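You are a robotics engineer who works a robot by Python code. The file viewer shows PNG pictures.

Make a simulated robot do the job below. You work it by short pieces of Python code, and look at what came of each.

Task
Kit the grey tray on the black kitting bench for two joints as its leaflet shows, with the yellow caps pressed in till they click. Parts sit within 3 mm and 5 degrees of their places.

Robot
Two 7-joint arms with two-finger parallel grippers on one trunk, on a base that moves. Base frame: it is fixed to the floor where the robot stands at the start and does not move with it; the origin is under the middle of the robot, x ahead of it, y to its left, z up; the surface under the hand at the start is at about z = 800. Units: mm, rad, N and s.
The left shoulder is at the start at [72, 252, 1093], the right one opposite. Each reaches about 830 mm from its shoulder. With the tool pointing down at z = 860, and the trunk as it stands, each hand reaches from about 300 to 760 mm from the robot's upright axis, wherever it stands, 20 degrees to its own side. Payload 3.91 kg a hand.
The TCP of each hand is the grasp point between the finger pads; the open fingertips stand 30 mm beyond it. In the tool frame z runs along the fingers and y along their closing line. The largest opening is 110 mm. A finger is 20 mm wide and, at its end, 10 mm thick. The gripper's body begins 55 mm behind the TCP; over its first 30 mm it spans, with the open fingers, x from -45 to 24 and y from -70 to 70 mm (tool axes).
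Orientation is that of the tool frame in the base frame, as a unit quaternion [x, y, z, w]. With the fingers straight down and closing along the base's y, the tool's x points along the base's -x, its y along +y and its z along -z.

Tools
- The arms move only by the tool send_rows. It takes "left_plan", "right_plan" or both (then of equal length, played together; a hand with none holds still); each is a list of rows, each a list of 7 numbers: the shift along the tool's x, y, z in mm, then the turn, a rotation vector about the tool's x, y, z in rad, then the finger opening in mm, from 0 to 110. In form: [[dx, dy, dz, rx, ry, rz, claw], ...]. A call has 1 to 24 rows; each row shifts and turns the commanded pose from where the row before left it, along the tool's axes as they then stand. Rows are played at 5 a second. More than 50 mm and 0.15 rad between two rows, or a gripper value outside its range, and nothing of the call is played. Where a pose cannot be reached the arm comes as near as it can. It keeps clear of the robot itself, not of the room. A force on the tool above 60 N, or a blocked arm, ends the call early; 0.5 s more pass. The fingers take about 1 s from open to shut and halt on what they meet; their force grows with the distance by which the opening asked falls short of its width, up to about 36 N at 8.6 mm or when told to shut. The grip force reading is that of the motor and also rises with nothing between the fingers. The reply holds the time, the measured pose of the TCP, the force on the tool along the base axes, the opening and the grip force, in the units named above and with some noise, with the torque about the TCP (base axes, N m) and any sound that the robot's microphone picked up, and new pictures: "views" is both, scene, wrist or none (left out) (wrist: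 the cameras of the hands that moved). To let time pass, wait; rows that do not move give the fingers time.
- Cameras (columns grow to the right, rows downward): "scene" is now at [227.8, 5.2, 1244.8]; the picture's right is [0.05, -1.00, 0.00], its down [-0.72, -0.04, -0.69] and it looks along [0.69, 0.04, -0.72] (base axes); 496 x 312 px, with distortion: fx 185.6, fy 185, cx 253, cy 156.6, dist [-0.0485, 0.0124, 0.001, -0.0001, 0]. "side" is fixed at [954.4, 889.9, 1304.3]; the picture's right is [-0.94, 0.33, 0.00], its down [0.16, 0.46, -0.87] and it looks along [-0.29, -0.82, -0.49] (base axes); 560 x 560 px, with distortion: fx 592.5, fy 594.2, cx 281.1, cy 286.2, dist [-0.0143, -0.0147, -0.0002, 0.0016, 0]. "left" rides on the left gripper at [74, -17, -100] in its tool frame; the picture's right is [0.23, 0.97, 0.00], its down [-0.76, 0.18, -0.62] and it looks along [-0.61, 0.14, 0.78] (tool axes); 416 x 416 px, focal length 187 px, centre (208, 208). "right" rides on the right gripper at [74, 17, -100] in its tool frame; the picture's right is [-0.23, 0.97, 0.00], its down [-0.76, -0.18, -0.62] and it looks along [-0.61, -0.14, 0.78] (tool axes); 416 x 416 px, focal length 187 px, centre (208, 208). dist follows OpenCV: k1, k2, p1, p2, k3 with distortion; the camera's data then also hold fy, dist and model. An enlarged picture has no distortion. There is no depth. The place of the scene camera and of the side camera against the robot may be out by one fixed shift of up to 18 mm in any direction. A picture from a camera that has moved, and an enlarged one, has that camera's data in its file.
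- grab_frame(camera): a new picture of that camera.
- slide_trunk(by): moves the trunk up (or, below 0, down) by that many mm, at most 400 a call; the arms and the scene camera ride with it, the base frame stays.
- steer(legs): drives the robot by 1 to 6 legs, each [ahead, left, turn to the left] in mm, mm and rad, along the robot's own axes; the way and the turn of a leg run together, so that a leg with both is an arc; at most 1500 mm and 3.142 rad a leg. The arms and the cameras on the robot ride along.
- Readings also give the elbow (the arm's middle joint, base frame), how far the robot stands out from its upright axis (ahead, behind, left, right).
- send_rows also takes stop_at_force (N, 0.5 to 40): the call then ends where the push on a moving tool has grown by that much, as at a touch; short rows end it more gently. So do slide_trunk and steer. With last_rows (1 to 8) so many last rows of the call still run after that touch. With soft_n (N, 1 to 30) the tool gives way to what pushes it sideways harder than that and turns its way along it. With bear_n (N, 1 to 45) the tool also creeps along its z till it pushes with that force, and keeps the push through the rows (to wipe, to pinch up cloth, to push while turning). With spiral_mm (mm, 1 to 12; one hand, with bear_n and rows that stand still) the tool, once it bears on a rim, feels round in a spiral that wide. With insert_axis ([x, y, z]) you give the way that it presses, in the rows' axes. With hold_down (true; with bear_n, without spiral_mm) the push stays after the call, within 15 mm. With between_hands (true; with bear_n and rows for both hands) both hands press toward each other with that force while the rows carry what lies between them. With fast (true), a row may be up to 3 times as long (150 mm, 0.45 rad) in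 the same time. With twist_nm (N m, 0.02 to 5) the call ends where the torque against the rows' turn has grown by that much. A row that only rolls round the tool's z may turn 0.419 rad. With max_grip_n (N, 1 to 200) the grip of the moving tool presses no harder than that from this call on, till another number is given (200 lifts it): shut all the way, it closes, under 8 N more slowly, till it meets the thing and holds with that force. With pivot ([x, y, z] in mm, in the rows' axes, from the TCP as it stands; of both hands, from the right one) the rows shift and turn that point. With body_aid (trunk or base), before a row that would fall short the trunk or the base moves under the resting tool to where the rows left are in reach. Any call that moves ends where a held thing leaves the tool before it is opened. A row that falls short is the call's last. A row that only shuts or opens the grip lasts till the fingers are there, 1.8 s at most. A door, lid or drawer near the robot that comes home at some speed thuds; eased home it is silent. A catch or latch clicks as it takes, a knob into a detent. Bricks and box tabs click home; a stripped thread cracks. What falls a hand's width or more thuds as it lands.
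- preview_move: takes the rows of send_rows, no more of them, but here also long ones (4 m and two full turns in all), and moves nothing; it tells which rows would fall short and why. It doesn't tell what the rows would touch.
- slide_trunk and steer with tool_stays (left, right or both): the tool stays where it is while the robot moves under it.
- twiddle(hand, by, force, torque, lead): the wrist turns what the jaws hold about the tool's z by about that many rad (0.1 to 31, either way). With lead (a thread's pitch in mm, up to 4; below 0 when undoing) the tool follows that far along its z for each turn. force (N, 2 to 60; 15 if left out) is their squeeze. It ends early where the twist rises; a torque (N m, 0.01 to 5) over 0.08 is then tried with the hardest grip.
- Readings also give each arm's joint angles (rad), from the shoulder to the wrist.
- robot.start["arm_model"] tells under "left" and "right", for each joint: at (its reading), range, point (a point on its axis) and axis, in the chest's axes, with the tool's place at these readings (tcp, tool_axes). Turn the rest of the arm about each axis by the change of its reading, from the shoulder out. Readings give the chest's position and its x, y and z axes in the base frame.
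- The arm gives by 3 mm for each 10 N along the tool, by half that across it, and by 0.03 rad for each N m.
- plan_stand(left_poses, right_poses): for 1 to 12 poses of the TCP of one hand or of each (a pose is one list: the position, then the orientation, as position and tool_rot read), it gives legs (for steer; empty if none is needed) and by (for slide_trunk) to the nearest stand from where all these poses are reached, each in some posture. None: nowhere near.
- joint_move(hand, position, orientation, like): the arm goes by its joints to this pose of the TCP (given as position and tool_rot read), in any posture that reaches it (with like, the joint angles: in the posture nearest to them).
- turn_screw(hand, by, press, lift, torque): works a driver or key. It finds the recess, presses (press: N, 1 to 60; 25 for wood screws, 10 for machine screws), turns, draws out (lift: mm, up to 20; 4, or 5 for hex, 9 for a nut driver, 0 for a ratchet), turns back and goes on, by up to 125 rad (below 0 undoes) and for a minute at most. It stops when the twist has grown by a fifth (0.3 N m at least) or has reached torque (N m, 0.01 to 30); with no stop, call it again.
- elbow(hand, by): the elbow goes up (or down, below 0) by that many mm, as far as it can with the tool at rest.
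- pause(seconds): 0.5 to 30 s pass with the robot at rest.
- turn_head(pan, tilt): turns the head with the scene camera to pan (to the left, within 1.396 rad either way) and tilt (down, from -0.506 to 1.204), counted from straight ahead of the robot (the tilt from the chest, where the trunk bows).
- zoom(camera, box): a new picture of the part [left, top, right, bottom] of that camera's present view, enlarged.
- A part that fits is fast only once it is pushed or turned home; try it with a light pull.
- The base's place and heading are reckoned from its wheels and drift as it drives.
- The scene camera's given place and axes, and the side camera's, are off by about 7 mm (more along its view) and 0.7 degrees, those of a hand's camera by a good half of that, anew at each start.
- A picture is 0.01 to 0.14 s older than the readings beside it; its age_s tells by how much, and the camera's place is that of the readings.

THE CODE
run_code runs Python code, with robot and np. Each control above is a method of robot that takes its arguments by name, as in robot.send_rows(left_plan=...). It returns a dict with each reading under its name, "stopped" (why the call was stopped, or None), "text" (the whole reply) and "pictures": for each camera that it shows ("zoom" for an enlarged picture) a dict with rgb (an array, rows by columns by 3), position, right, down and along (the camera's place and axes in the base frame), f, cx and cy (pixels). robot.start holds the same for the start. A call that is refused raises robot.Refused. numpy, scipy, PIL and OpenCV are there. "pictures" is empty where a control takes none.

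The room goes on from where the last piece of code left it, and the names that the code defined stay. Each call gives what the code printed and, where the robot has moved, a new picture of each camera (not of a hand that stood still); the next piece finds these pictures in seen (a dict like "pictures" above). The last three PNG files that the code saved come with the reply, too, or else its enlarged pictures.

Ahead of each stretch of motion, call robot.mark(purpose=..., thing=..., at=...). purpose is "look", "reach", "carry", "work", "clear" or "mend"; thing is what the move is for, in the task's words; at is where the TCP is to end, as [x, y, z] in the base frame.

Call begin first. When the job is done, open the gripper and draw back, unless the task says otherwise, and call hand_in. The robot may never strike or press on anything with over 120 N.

Request:
begin()

```text
The code runs in /workdir/runs/start0.
t: 0.0
left_position: [498.3, 353.1, 1109.0]
left_tool_rot: [0.0, 1.0, -0.001, 0.0]
left_contact_force: [0.3, -1.0, 0.5]
left_wrist_torque: [0.01, 0.0, -0.02]
left_grip_width: 110.1
left_grasp_force: 0.1
left_joint angles: [-0.129, 2.255, 0.895, 1.625, 2.101, -1.639, 0.567]
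left_elbow: [226.4, 494.5, 1259.5]
right_position: [426.6, -60.1, 1113.5]
right_tool_rot: [0.001, 1.0, 0.0, 0.001]
right_contact_force: [-0.9, -1.1, 0.2]
right_wrist_torque: [-0.05, 0.01, -0.03]
right_grip_width: 109.9
right_grasp_force: 0.1
right_joint angles: [2.281, 0.332, -1.138, 1.759, -1.285, 2.011, -1.609]
right_elbow: [387.3, -338.2, 1162.8]
trunk travel left (down, up): [-357.0, 157.0]
robot x, y, heading: [2.2, 1.0, -0.002]
stands out: [549.0, 304.0, 574.0, 403.0]
chest position: [54.4, -0.3, 1102.8]
chest axes: [[0.8637, 0.0, -0.504], [0.0, 1.0, 0.0], [0.504, 0.0, 0.8637]]
head pan, tilt: [0.052, 0.81]
at 0 s; pictures: scene, right, left, side
```

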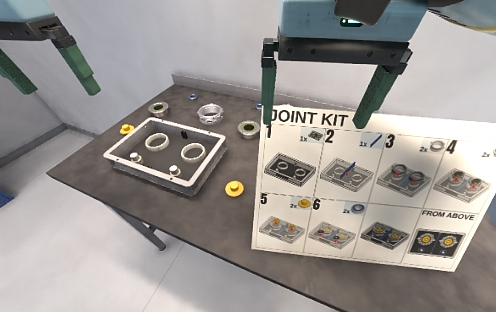

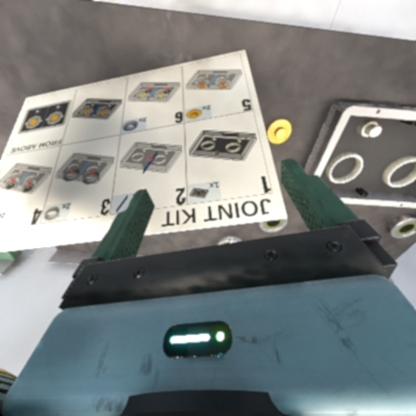

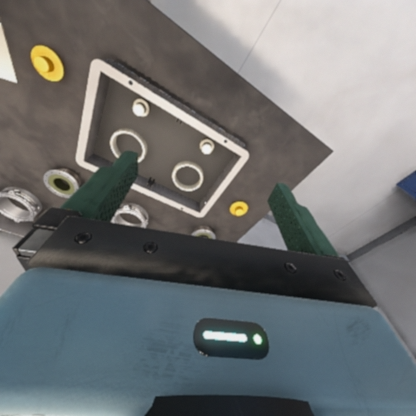

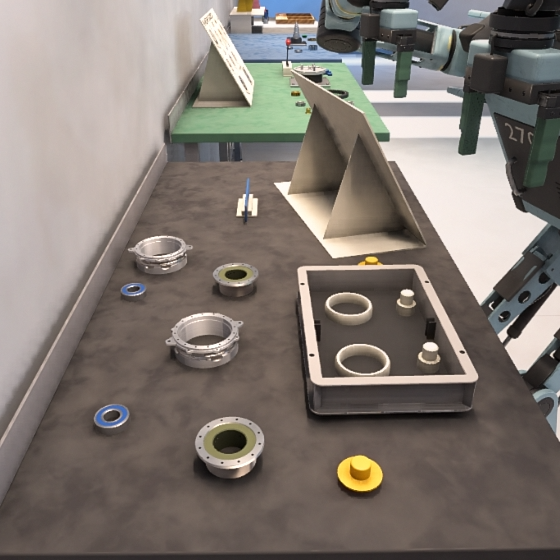

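```python
from PIL import Image
import cv2
print(robot.start.keys())
def save(p,name,scale=1):
    a=p['rgb'] if isinstance(p,dict) else p
    im=Image.fromarray(np.asarray(a).astype(np.uint8))
    if scale!=1: im=im.resize((int(im.width*scale),int(im.height*scale)),Image.LANCZOS)
    im.save(name)
r=robot.zoom(camera='scene',box=[250,100,380,230]); p=r['pictures']['zoom']; print(p['rgb'].shape,{k:v for k,v in p.items() if k!='rgb'}); save(p,'a.png')
print(r['text'])
r=robot.zoom(camera='scene',box=[366,110,496,240]); save(r['pictures']['zoom'],'b.png')
r=robot.zoom(camera='scene',box=[250,170,380,280]); save(r['pictures']['zoom'],'c.png')
```

```text
dict_keys(['stopped', 'text', 't', 'left_position', 'left_tool_rot', 'left_contact_force', 'left_wrist_torque', 'left_grip_width', 'left_grasp_force', 'left_joint angles', 'left_elbow', 'right_position', 'right_tool_rot', 'right_contact_force', 'right_wrist_torque', 'right_grip_width', 'right_grasp_force', 'right_joint angles', 'right_elbow', 'trunk travel left (down, up)', 'robot x, y, heading', 'stands out', 'chest position', 'chest axes', 'head pan, tilt', 'pictures', 'arm_model'])
(312, 496, 3) {'position': array([ 227.8,    5.2, 1244.8]), 'right': array([ 0.053 , -0.9986,  0.    ]), 'down': array([-0.7233, -0.0384, -0.6895]), 'along': array([ 0.6885,  0.0366, -0.7243]), 'f': 432.1, 'cx': 99.7, 'cy': 135.8, 'age_s': 0.128}
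2.33 times; it has an f, cx and cy of its own
at 0 s; pictures: a.png, b.png, c.png
```

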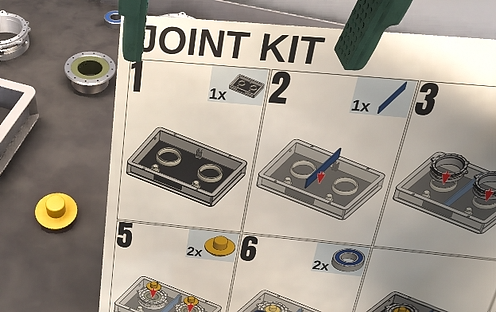

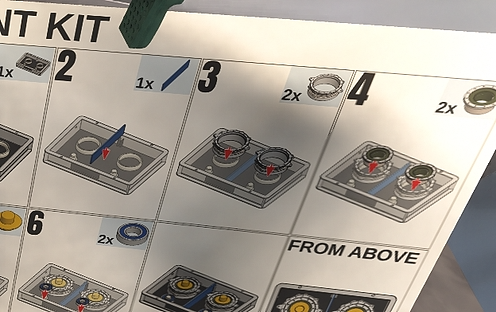

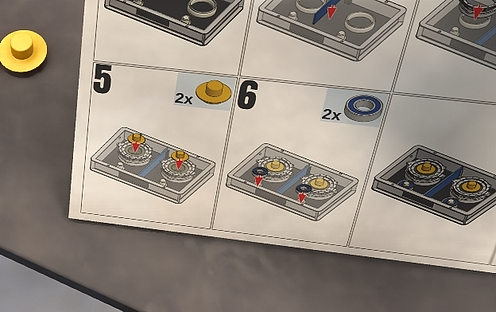

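```python
def Z(cam,box,name=None,scale=2):
    r=robot.zoom(camera=cam,box=box); p=r['pictures']['zoom']
    if name: save(p,name,scale)
    return p
def zc(cam,u,v,w,name=None,scale=2):
    H,W={'scene':(312,496),'side':(560,560),'left':(416,416),'right':(416,416)}[cam]
    h=w*H/W
    return Z(cam,[u-w/2,v-h/2,u+w/2,v+h/2],name,scale)
zc('scene',437,241,82,'a.png',2.5)
zc('scene',403,178,82,'b.png',2.5)
zc('scene',346,174,82,'c.png',2.5)
```

```text
at 0 s; pictures: a.png, b.png, c.png
```

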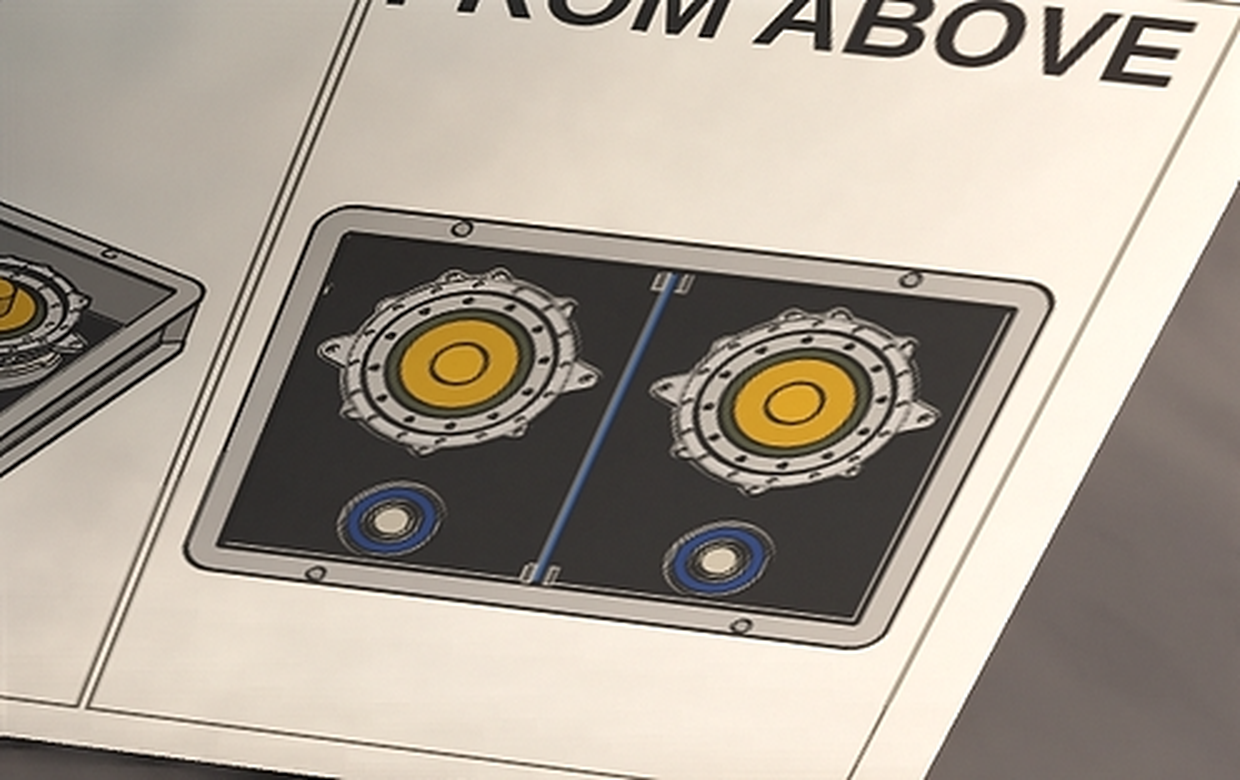

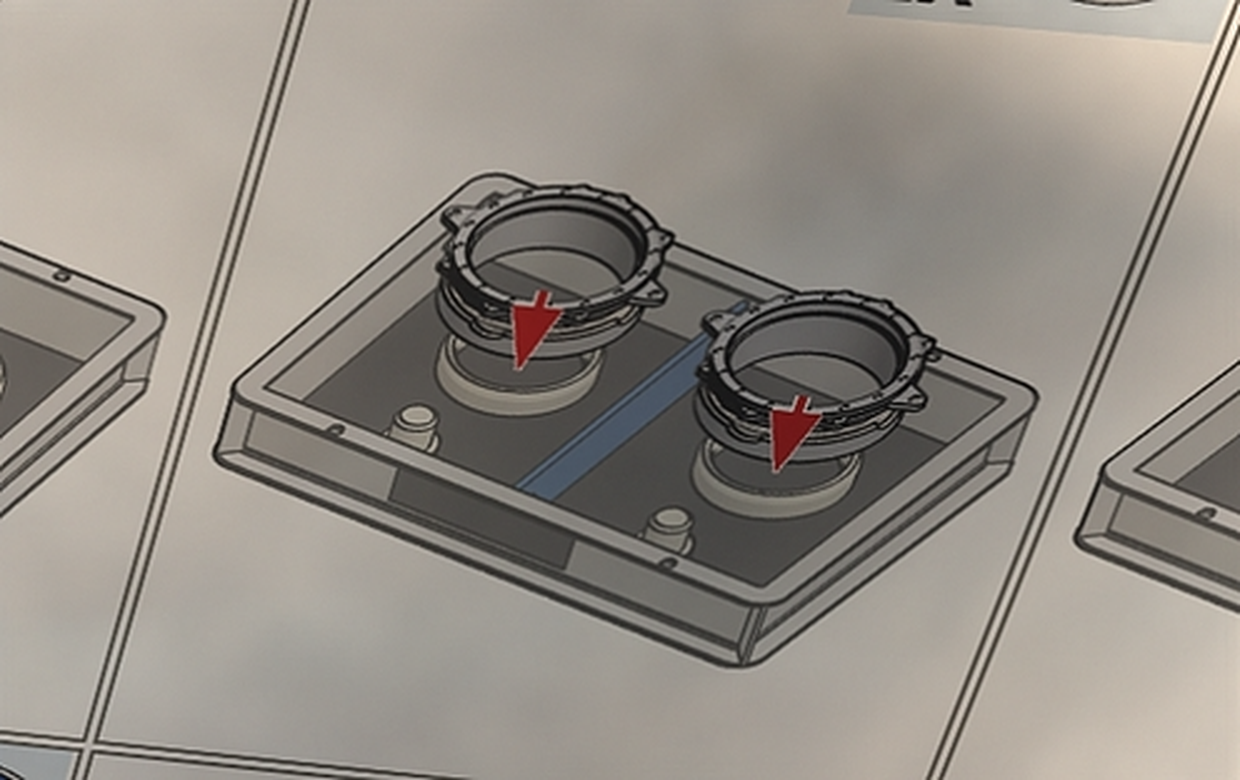

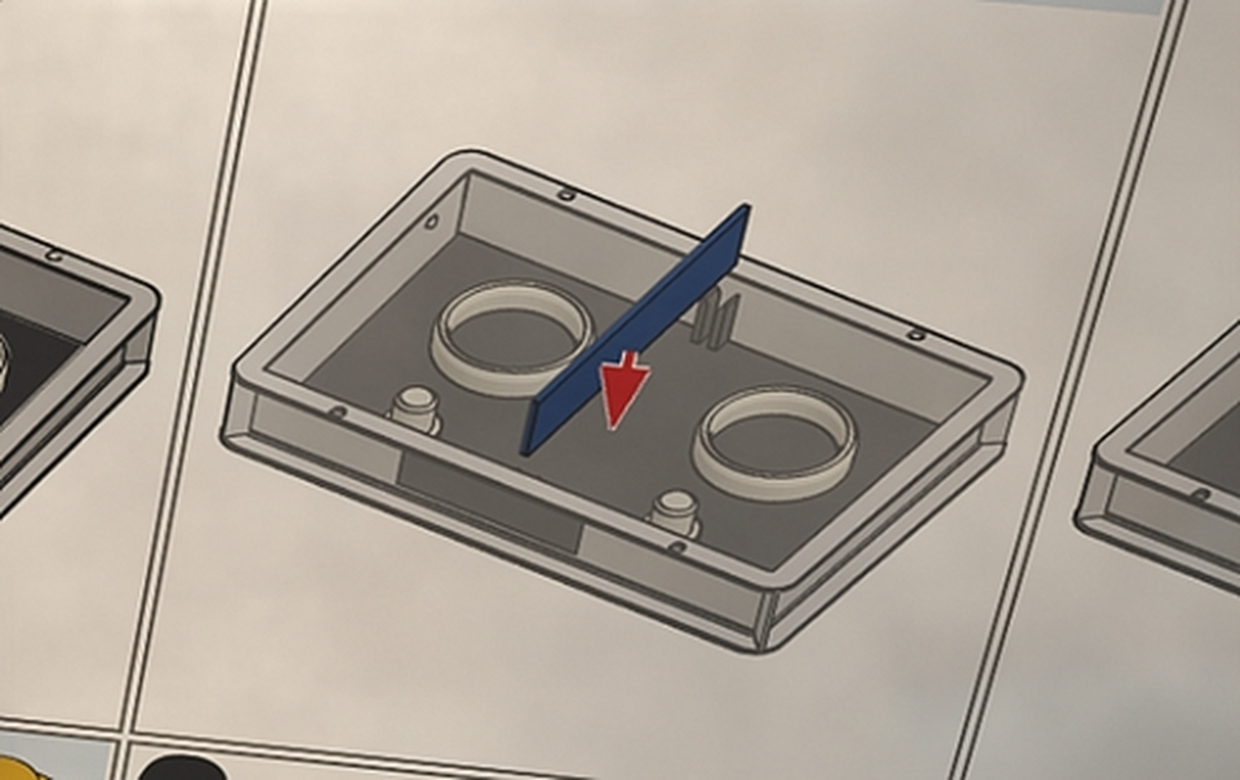

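```python
zc('scene',454,180,82,'a.png',2.5)
zc('scene',385,236,82,'b.png',2.5)
zc('scene',307,230,110,'c.png',2.5)
```

```text
at 0 s; pictures: a.png, b.png, c.png
```

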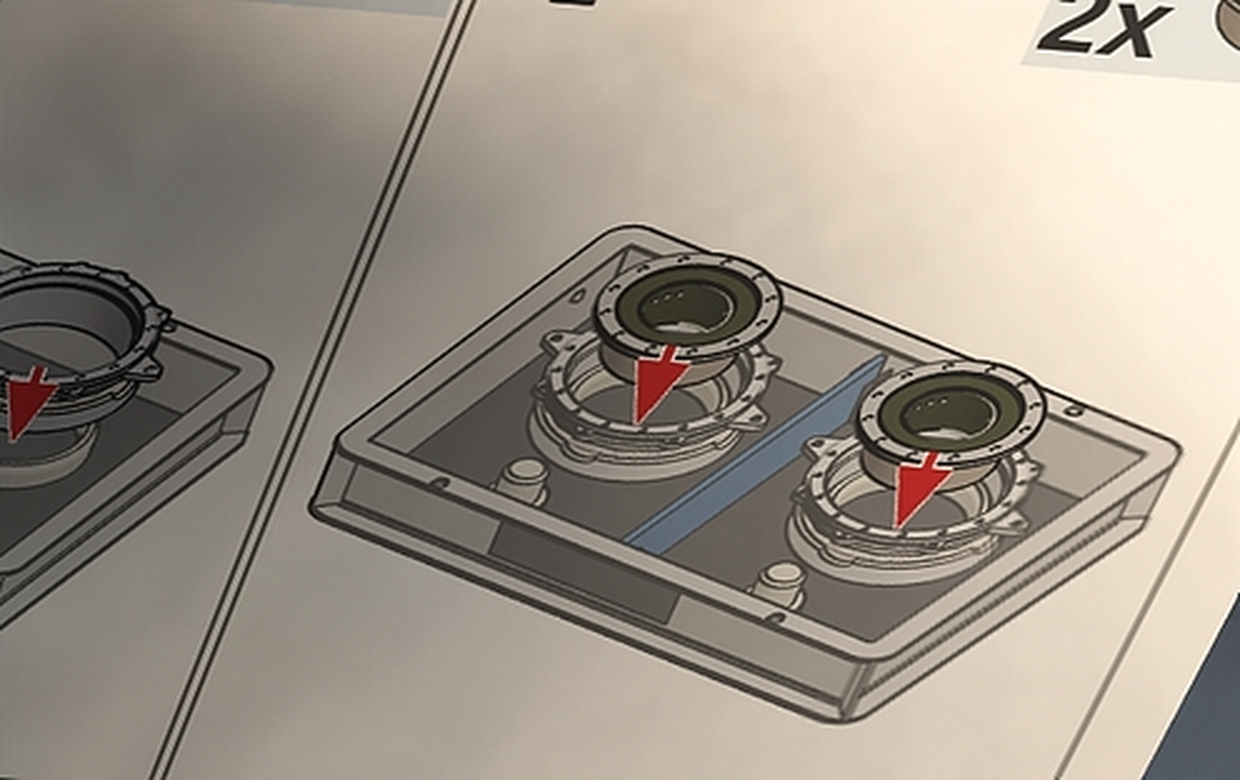

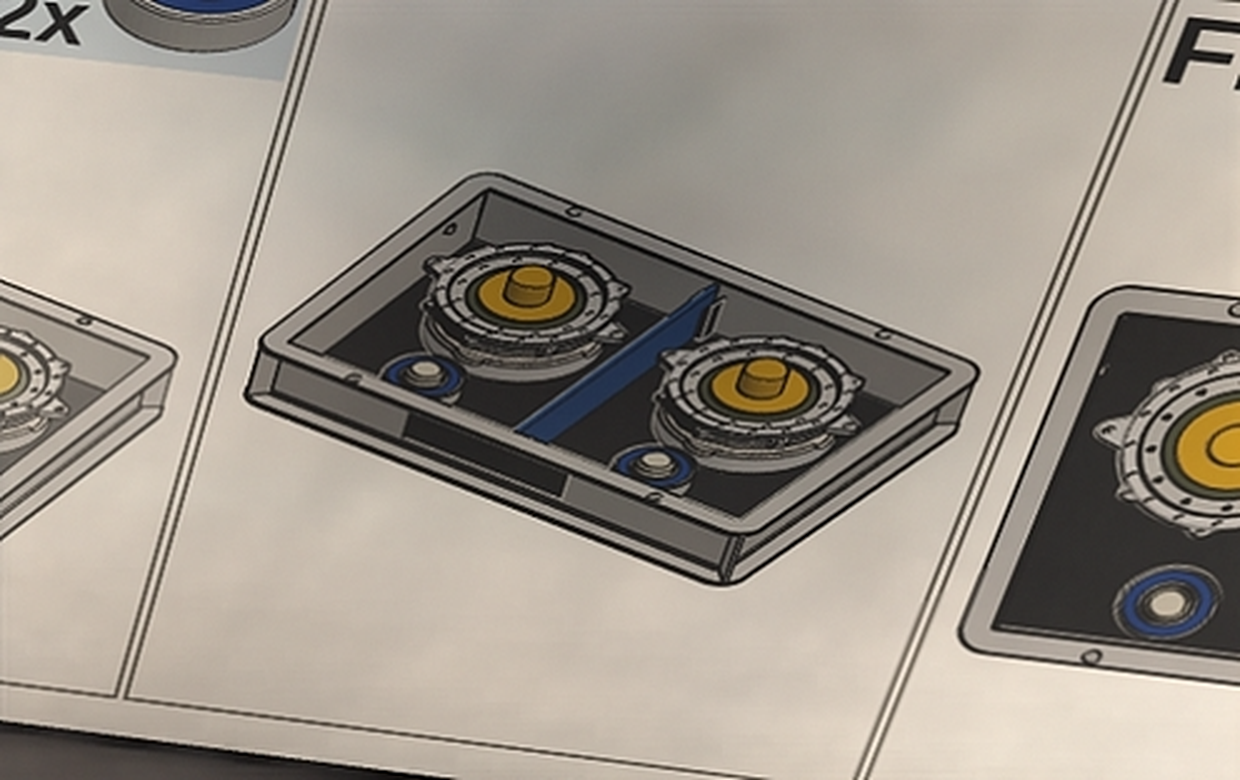

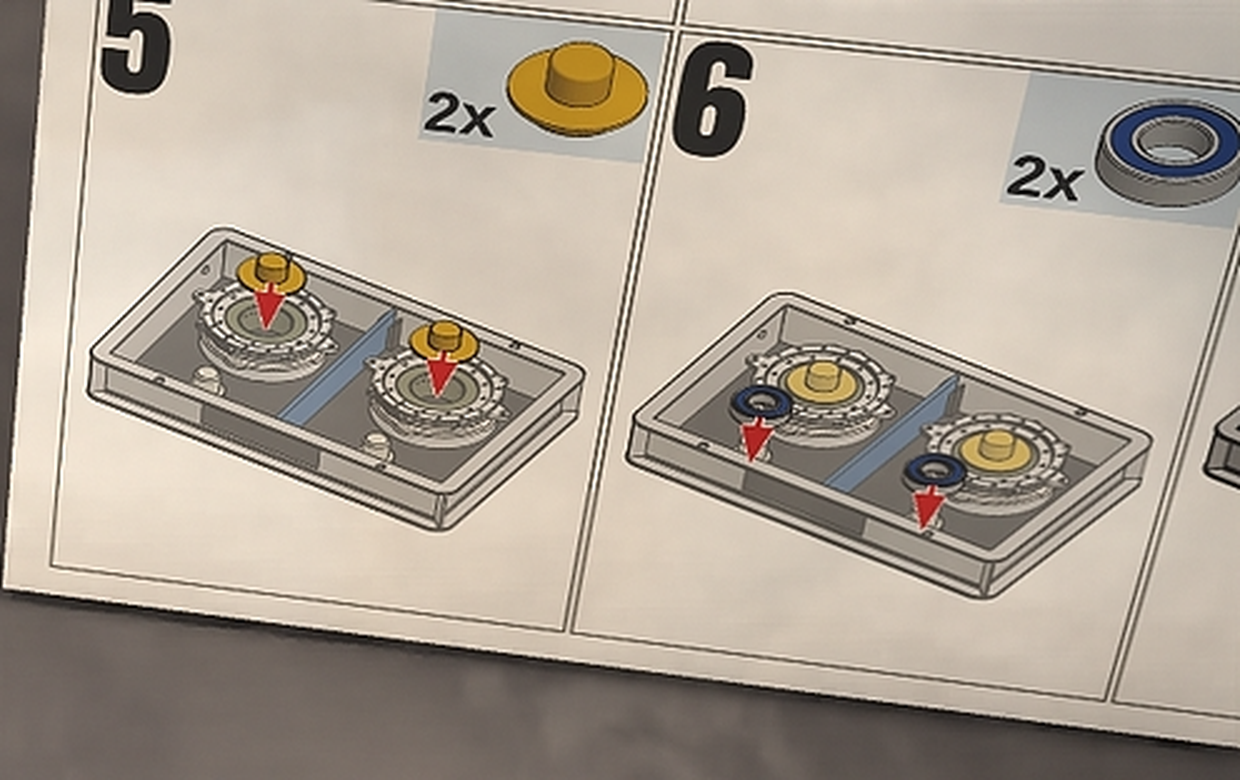

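```python
S={}
S['tray']=zc('side',385,335,200,'a.png',2)
S['h1']=zc('side',204,340,96,'b.png',2)
S['h2']=zc('side',160,262,96,'c.png',2)
for k in ['scene','side','left','right']:
    print(k,{kk:v for kk,v in robot.start['pictures'][k].items() if kk!='rgb'})
print(robot.start['arm_model'])
```

```text
scene {'position': array([ 227.8,    5.2, 1244.8]), 'right': array([ 0.053 , -0.9986,  0.    ]), 'down': array([-0.7233, -0.0384, -0.6895]), 'along': array([ 0.6885,  0.0366, -0.7243]), 'f': 185.6, 'cx': 253.0, 'cy': 156.6, 'fy': 185.0, 'dist': array([-0.0485,  0.0124,  0.001 , -0.0001,  0.    ]), 'model': 'radial', 'age_s': 0.128}
side {'position': array([ 954.4,  889.9, 1304.3]), 'right': array([-0.9438,  0.3304,  0.    ]), 'down': array([ 0.1622,  0.4634, -0.8712]), 'along': array([-0.2879, -0.8223, -0.4909]), 'f': 592.5, 'cx': 281.1, 'cy': 286.2, 'fy': 594.2, 'dist': array([-0.0143, -0.0147, -0.0002,  0.0016,  0.    ]), 'model': 'radial', 'age_s': 0.126}
left {'position': array([ 423.5,  336.8, 1207.9]), 'right': array([-2.292e-01,  9.734e-01,  5.000e-04]), 'down': array([0.7607, 0.1788, 0.624 ]), 'along': array([ 0.6073,  0.1434, -0.7814]), 'f': 187.3, 'cx': 208.0, 'cy': 208.0, 'age_s': 0.115}
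right {'position': array([ 354.9,  -44.1, 1214.1]), 'right': array([0.2285, 0.9736, 0.0024]), 'down': array([ 0.7606, -0.1801,  0.6238]), 'along': array([ 0.6077, -0.1407, -0.7816]), 'f': 187.3, 'cx': 208.0, 'cy': 208.0, 'age_s': 0.134}
{'left': {'at': [-0.12968, 2.25531, 0.89553, 1.6256, 2.10103, -1.63921, 0.56758], 'range': [[-1.15192, 2.96706], [-0.40143, 2.56563], [-2.56563, 2.56563], [0.03491, 2.51327], [-2.86234, 2.86234], [-2.00713, 2.00713], [-3.00197, 3.00197]], 'point': [[20.0, 182.0, 0.0], [20.0, 252.0, 0.0], [28.2, 329.3, 62.6], [68.1, 495.0, 224.2], [139.8, 464.8, 291.4], [284.5, 353.0, 392.5], [312.2, 353.0, 345.0]], 'axis': [[0.0, -1.0, 0.0], [0.9916, 0.0, -0.1293], [-0.0817, -0.7747, -0.627], [0.7114, 0.3953, -0.5811], [-0.6925, 0.5352, -0.4837], [-0.4631, -0.8439, -0.2707], [-0.5044, -0.0001, 0.8635]], 'slides': [False, False, False, False, False, False, False], 'tcp': [380.3, 353.0, 228.4], 'tool_axes': [[-0.8635, -0.0013, -0.5044], [-0.0012, 1.0, -0.0005], [0.5044, 0.0001, -0.8635]]}, 'right': {'at': [2.28149, 0.33161, -1.13761, 1.75999, -1.28421, 2.00992, -1.60919], 'range': [[-1.15192, 2.96706], [-0.40143, 2.56563], [-2.56563, 2.56563], [0.03491, 2.51327], [-2.86234, 2.86234], [-2.00713, 2.00713], [-3.00197, 3.00197]], 'point': [[20.0, -182.0, 0.0], [20.0, -252.0, 0.0], [91.6, -284.5, 61.6], [257.0, -334.6, 220.6], [259.8, -250.5, 279.6], [221.4, -61.6, 360.2], [249.1, -61.5, 312.7]], 'axis': [[0.0, -1.0, 0.0], [0.6523, 0.0, -0.7579], [0.7167, -0.3255, 0.6168], [-0.6956, -0.3969, 0.5988], [-0.1839, 0.9041, 0.3857], [-0.8628, 0.0396, -0.504], [0.5044, 0.0007, -0.8635]], 'slides': [False, False, False, False, False, False, False], 'tcp': [317.2, -61.5, 196.1], 'tool_axes': [[-0.8635, 0.0013, -0.5044], [0.0007, 1.0, 0.0012], [0.5044, 0.0007, -0.8635]]}}
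at 0 s; pictures: a.png, b.png, c.png
```

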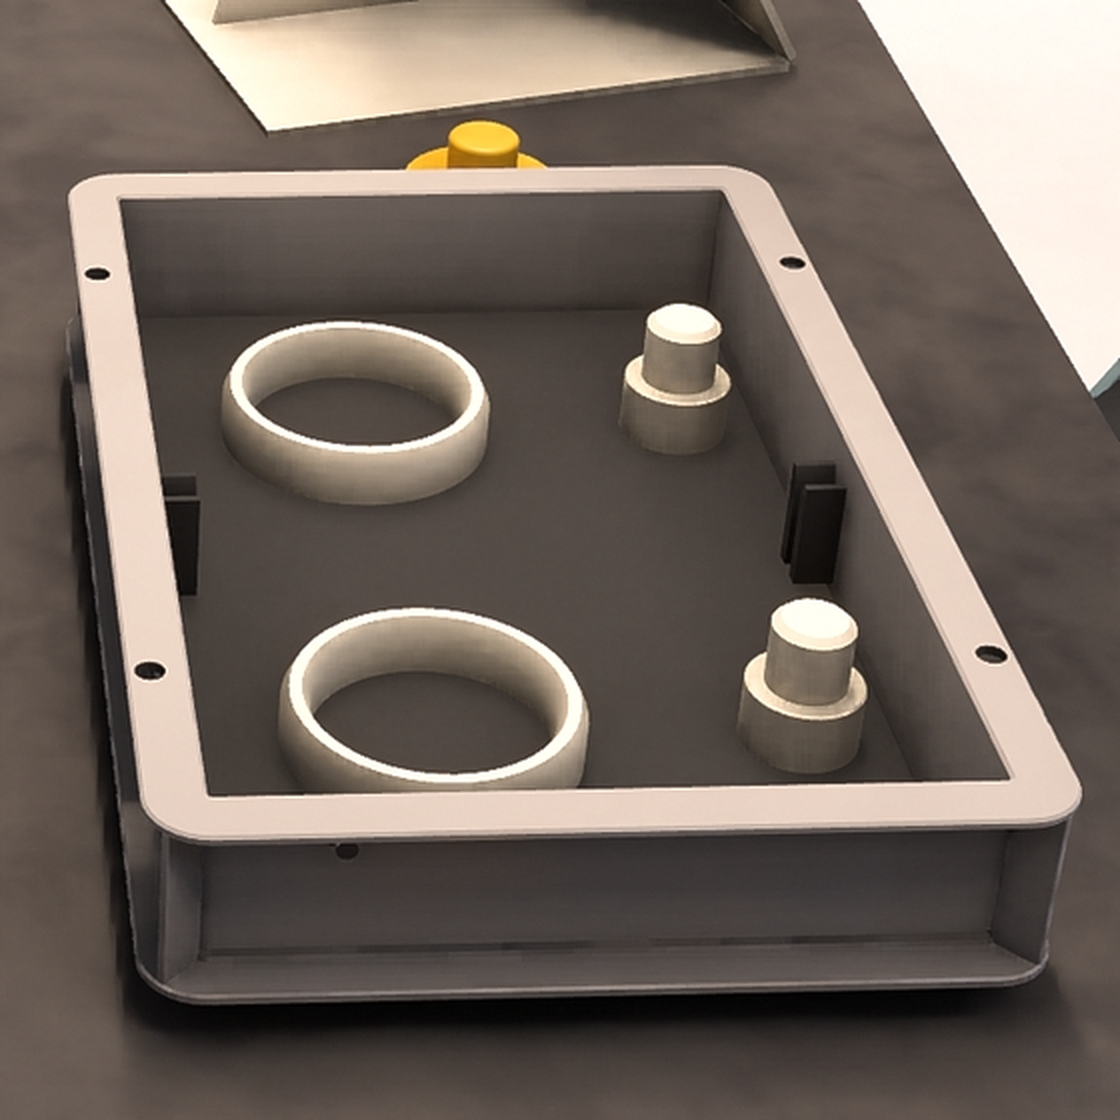

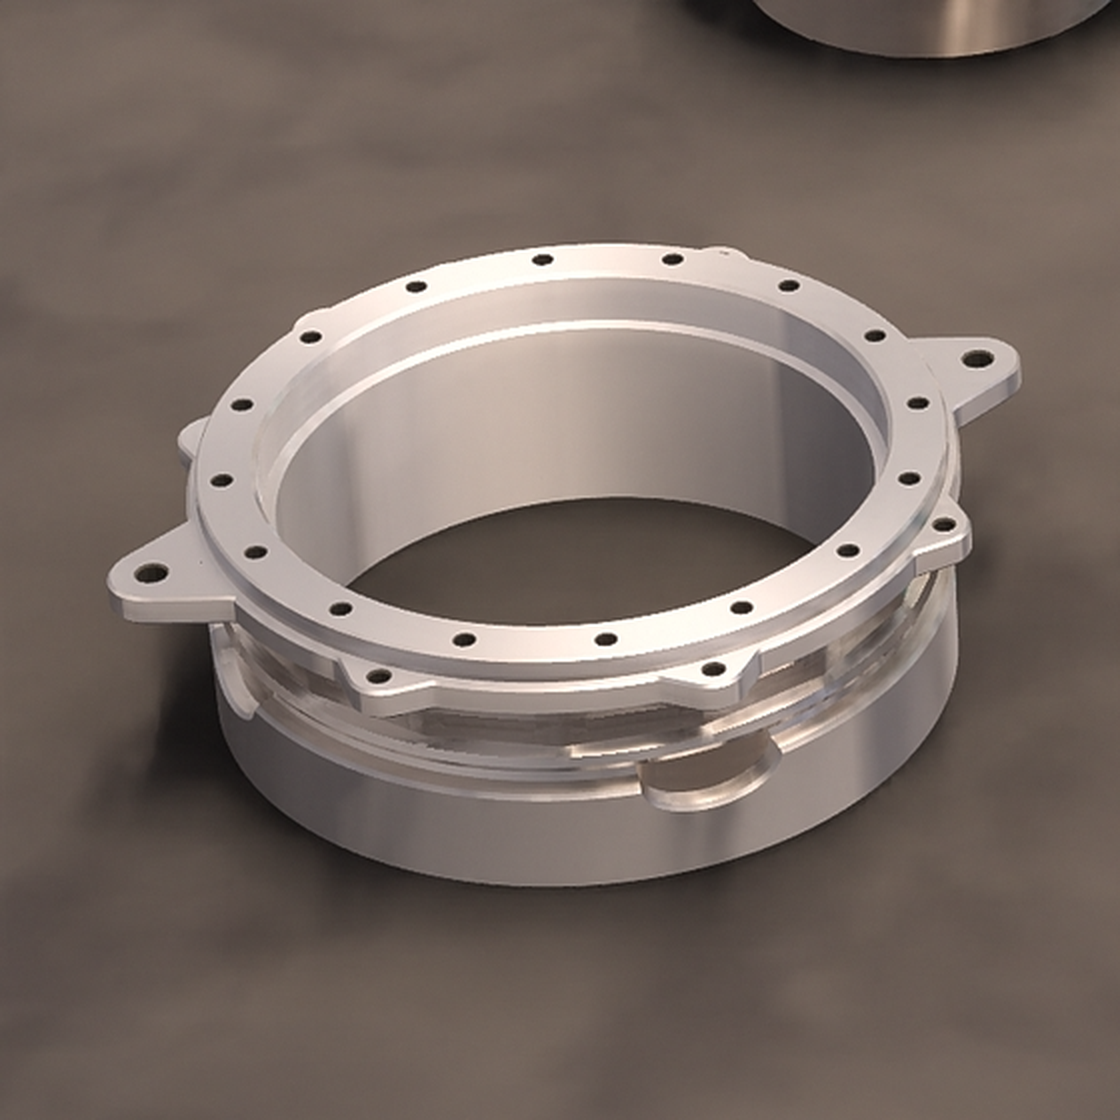

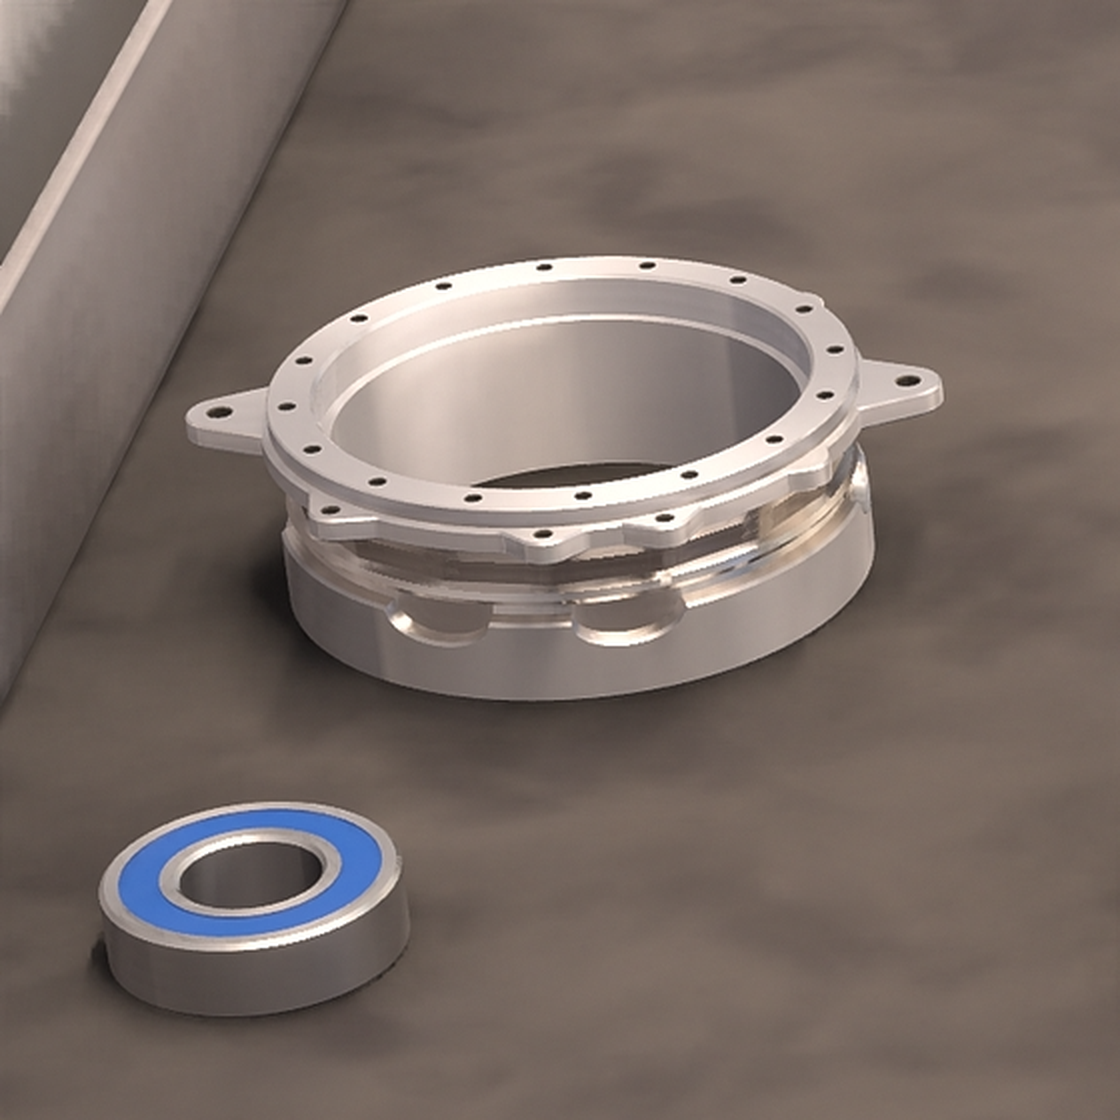

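```python
S['div']=zc('side',247,203,94,'a.png',2)
S['hub1']=zc('side',230,447,94,'b.png',2)
S['cap1']=zc('side',360,474,94,'c.png',2)
S['hub2']=zc('side',236,280,94)
S['b1']=zc('side',112,418,94)
for k,p in S.items(): print(k,p['f'],p['cx'],p['cy'],p['rgb'].shape,p['along'])
```

```text
tray 1656.5 -10.9 143.3 (560, 560, 3) [-0.2879 -0.8223 -0.4909]
h1 3445.8 729.4 -32.6 (560, 560, 3) [-0.2879 -0.8223 -0.4909]
h2 3439.9 984.5 420.2 (560, 560, 3) [-0.2879 -0.8223 -0.4909]
div 3523.9 483.2 774.0 (560, 560, 3) [-0.2879 -0.8223 -0.4909]
hub1 3511.7 584.2 -672.5 (560, 560, 3) [-0.2879 -0.8223 -0.4909]
cap1 3517.7 -188.9 -834.5 (560, 560, 3) [-0.2879 -0.8223 -0.4909]
hub2 3527.0 548.7 316.8 (560, 560, 3) [-0.2879 -0.8223 -0.4909]
b1 3490.5 1280.9 -497.7 (560, 560, 3) [-0.2879 -0.8223 -0.4909]
at 0 s; pictures: a.png, b.png, c.png
```

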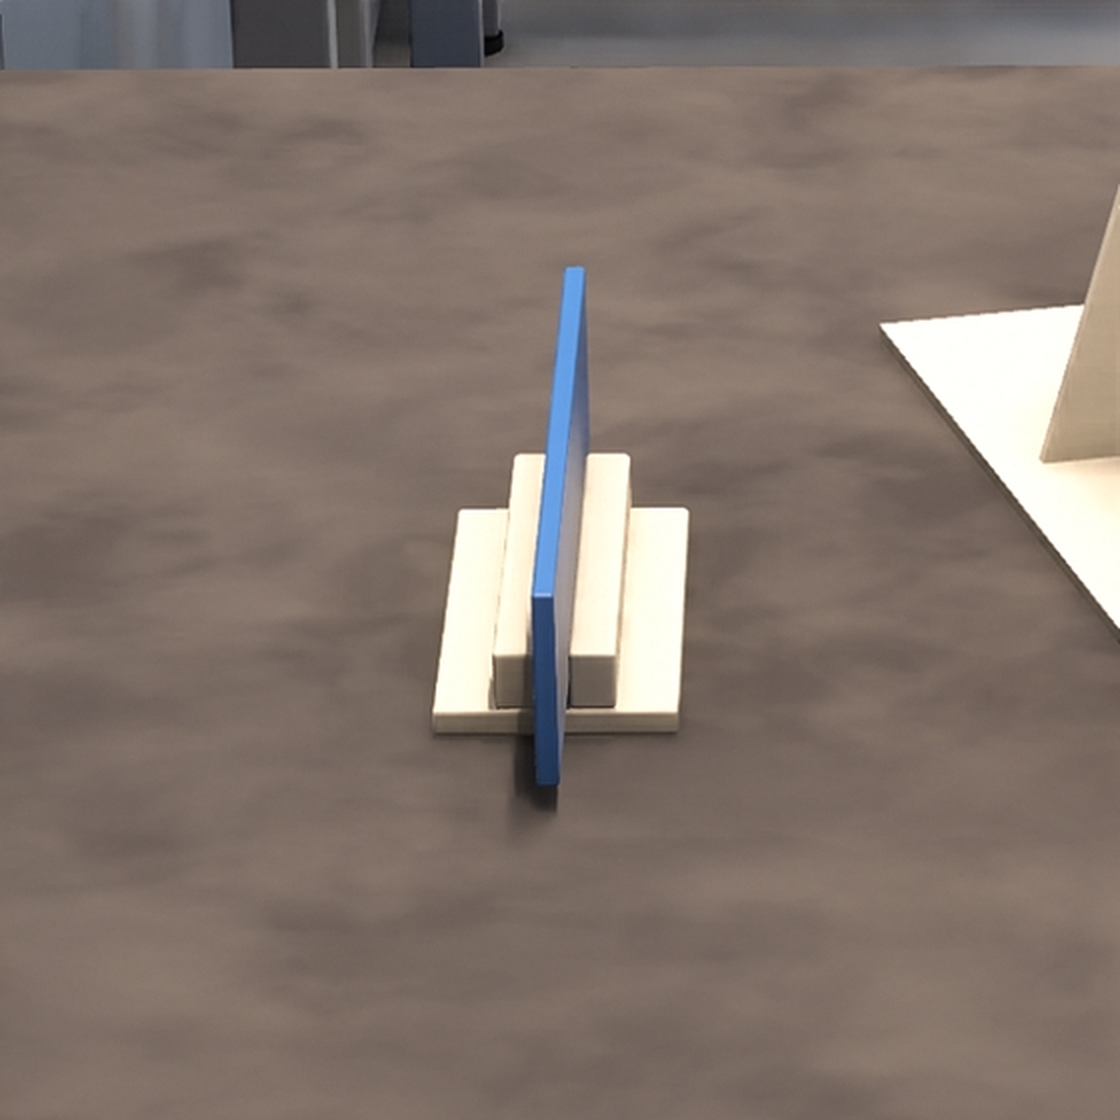

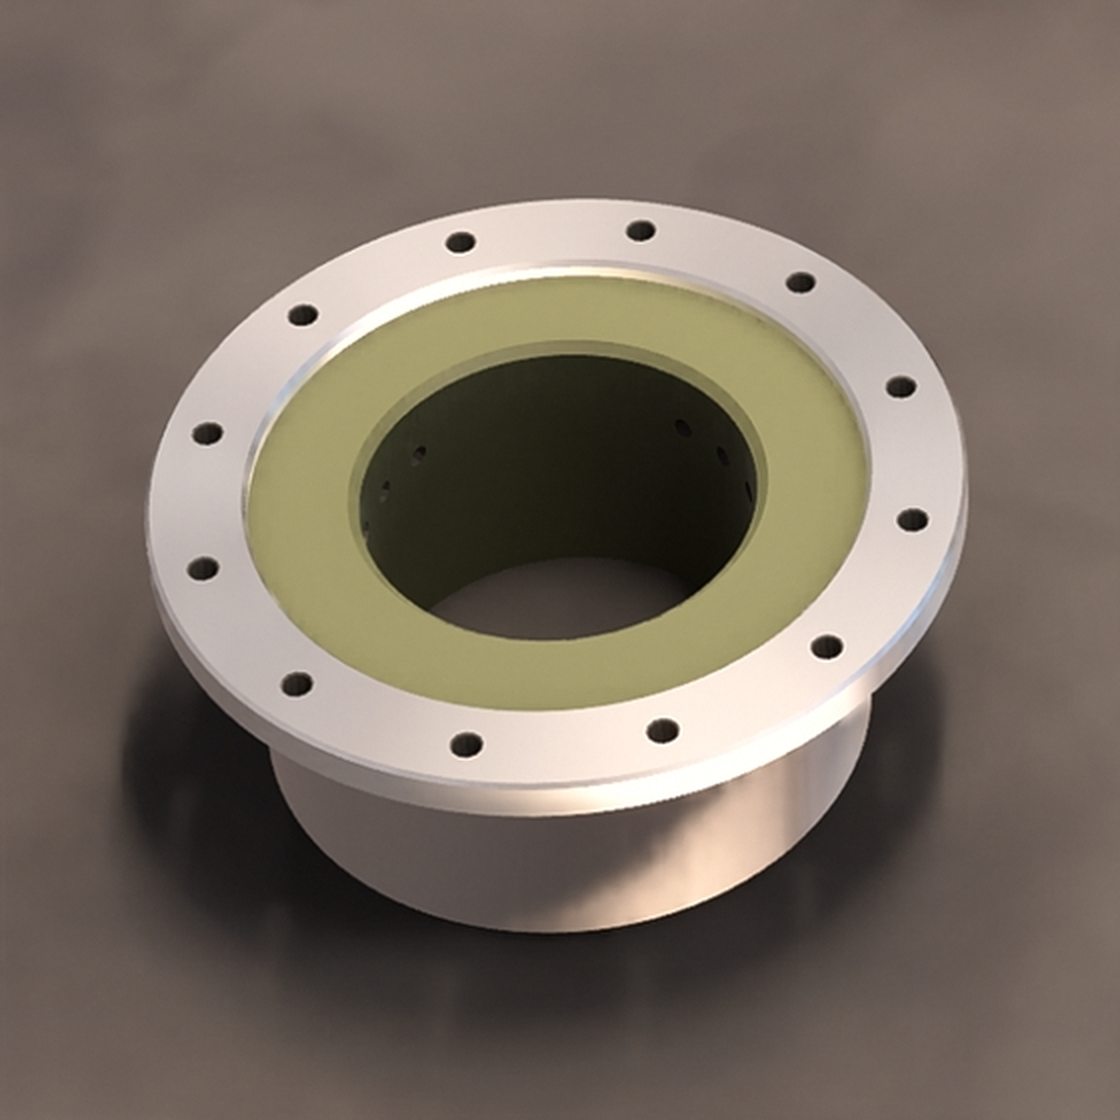

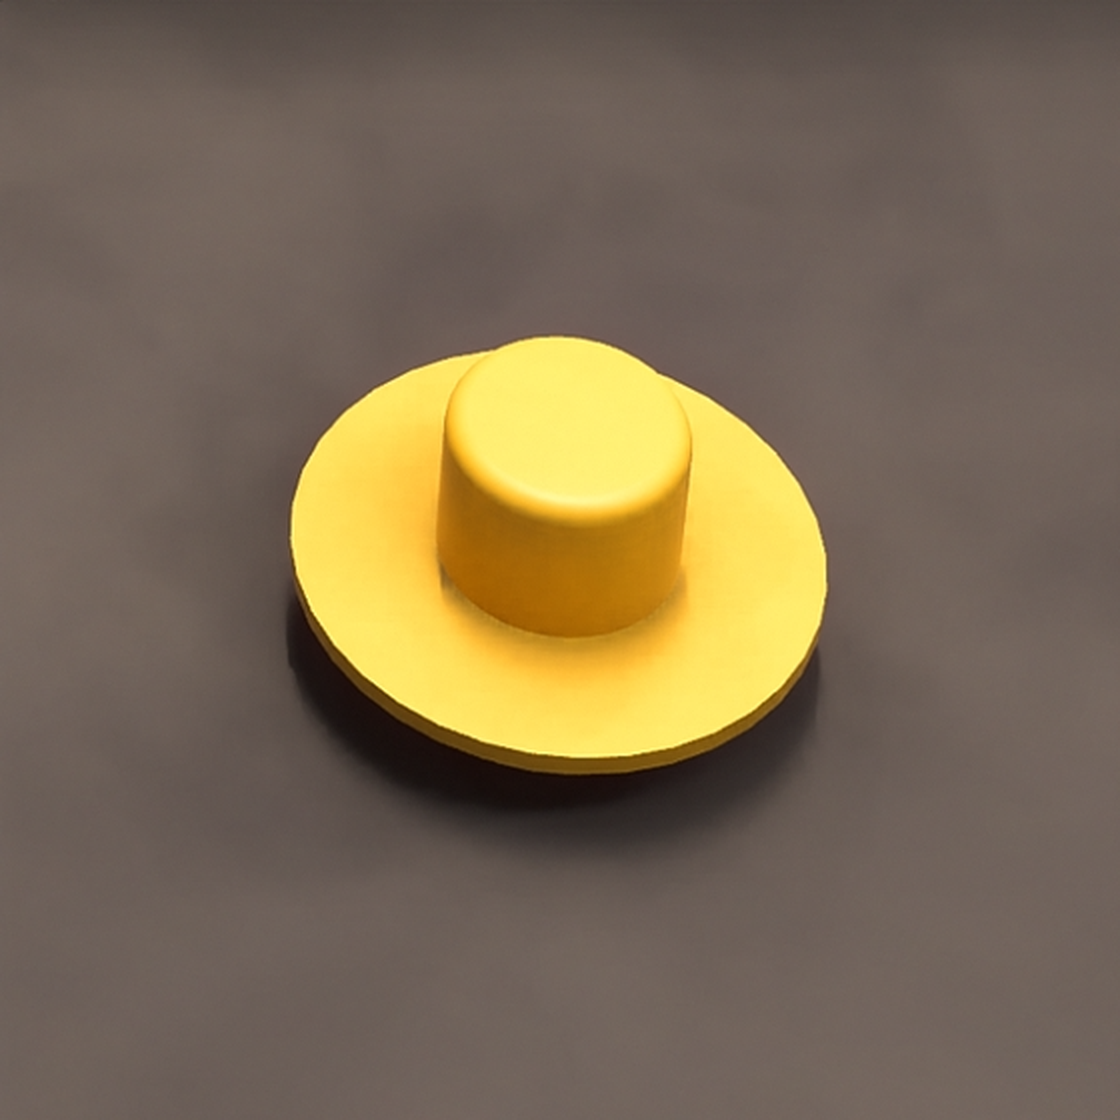

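```python
C={};L={}
C['tray']=zc('scene',166,158,140,'a.png',2.5)
L['tray']=zc('left',162,140,190,'b.png',2.5)
C['parts']=zc('scene',195,116,160,'c.png',2.5)
```

```text
at 0 s; pictures: a.png, b.png, c.png
```

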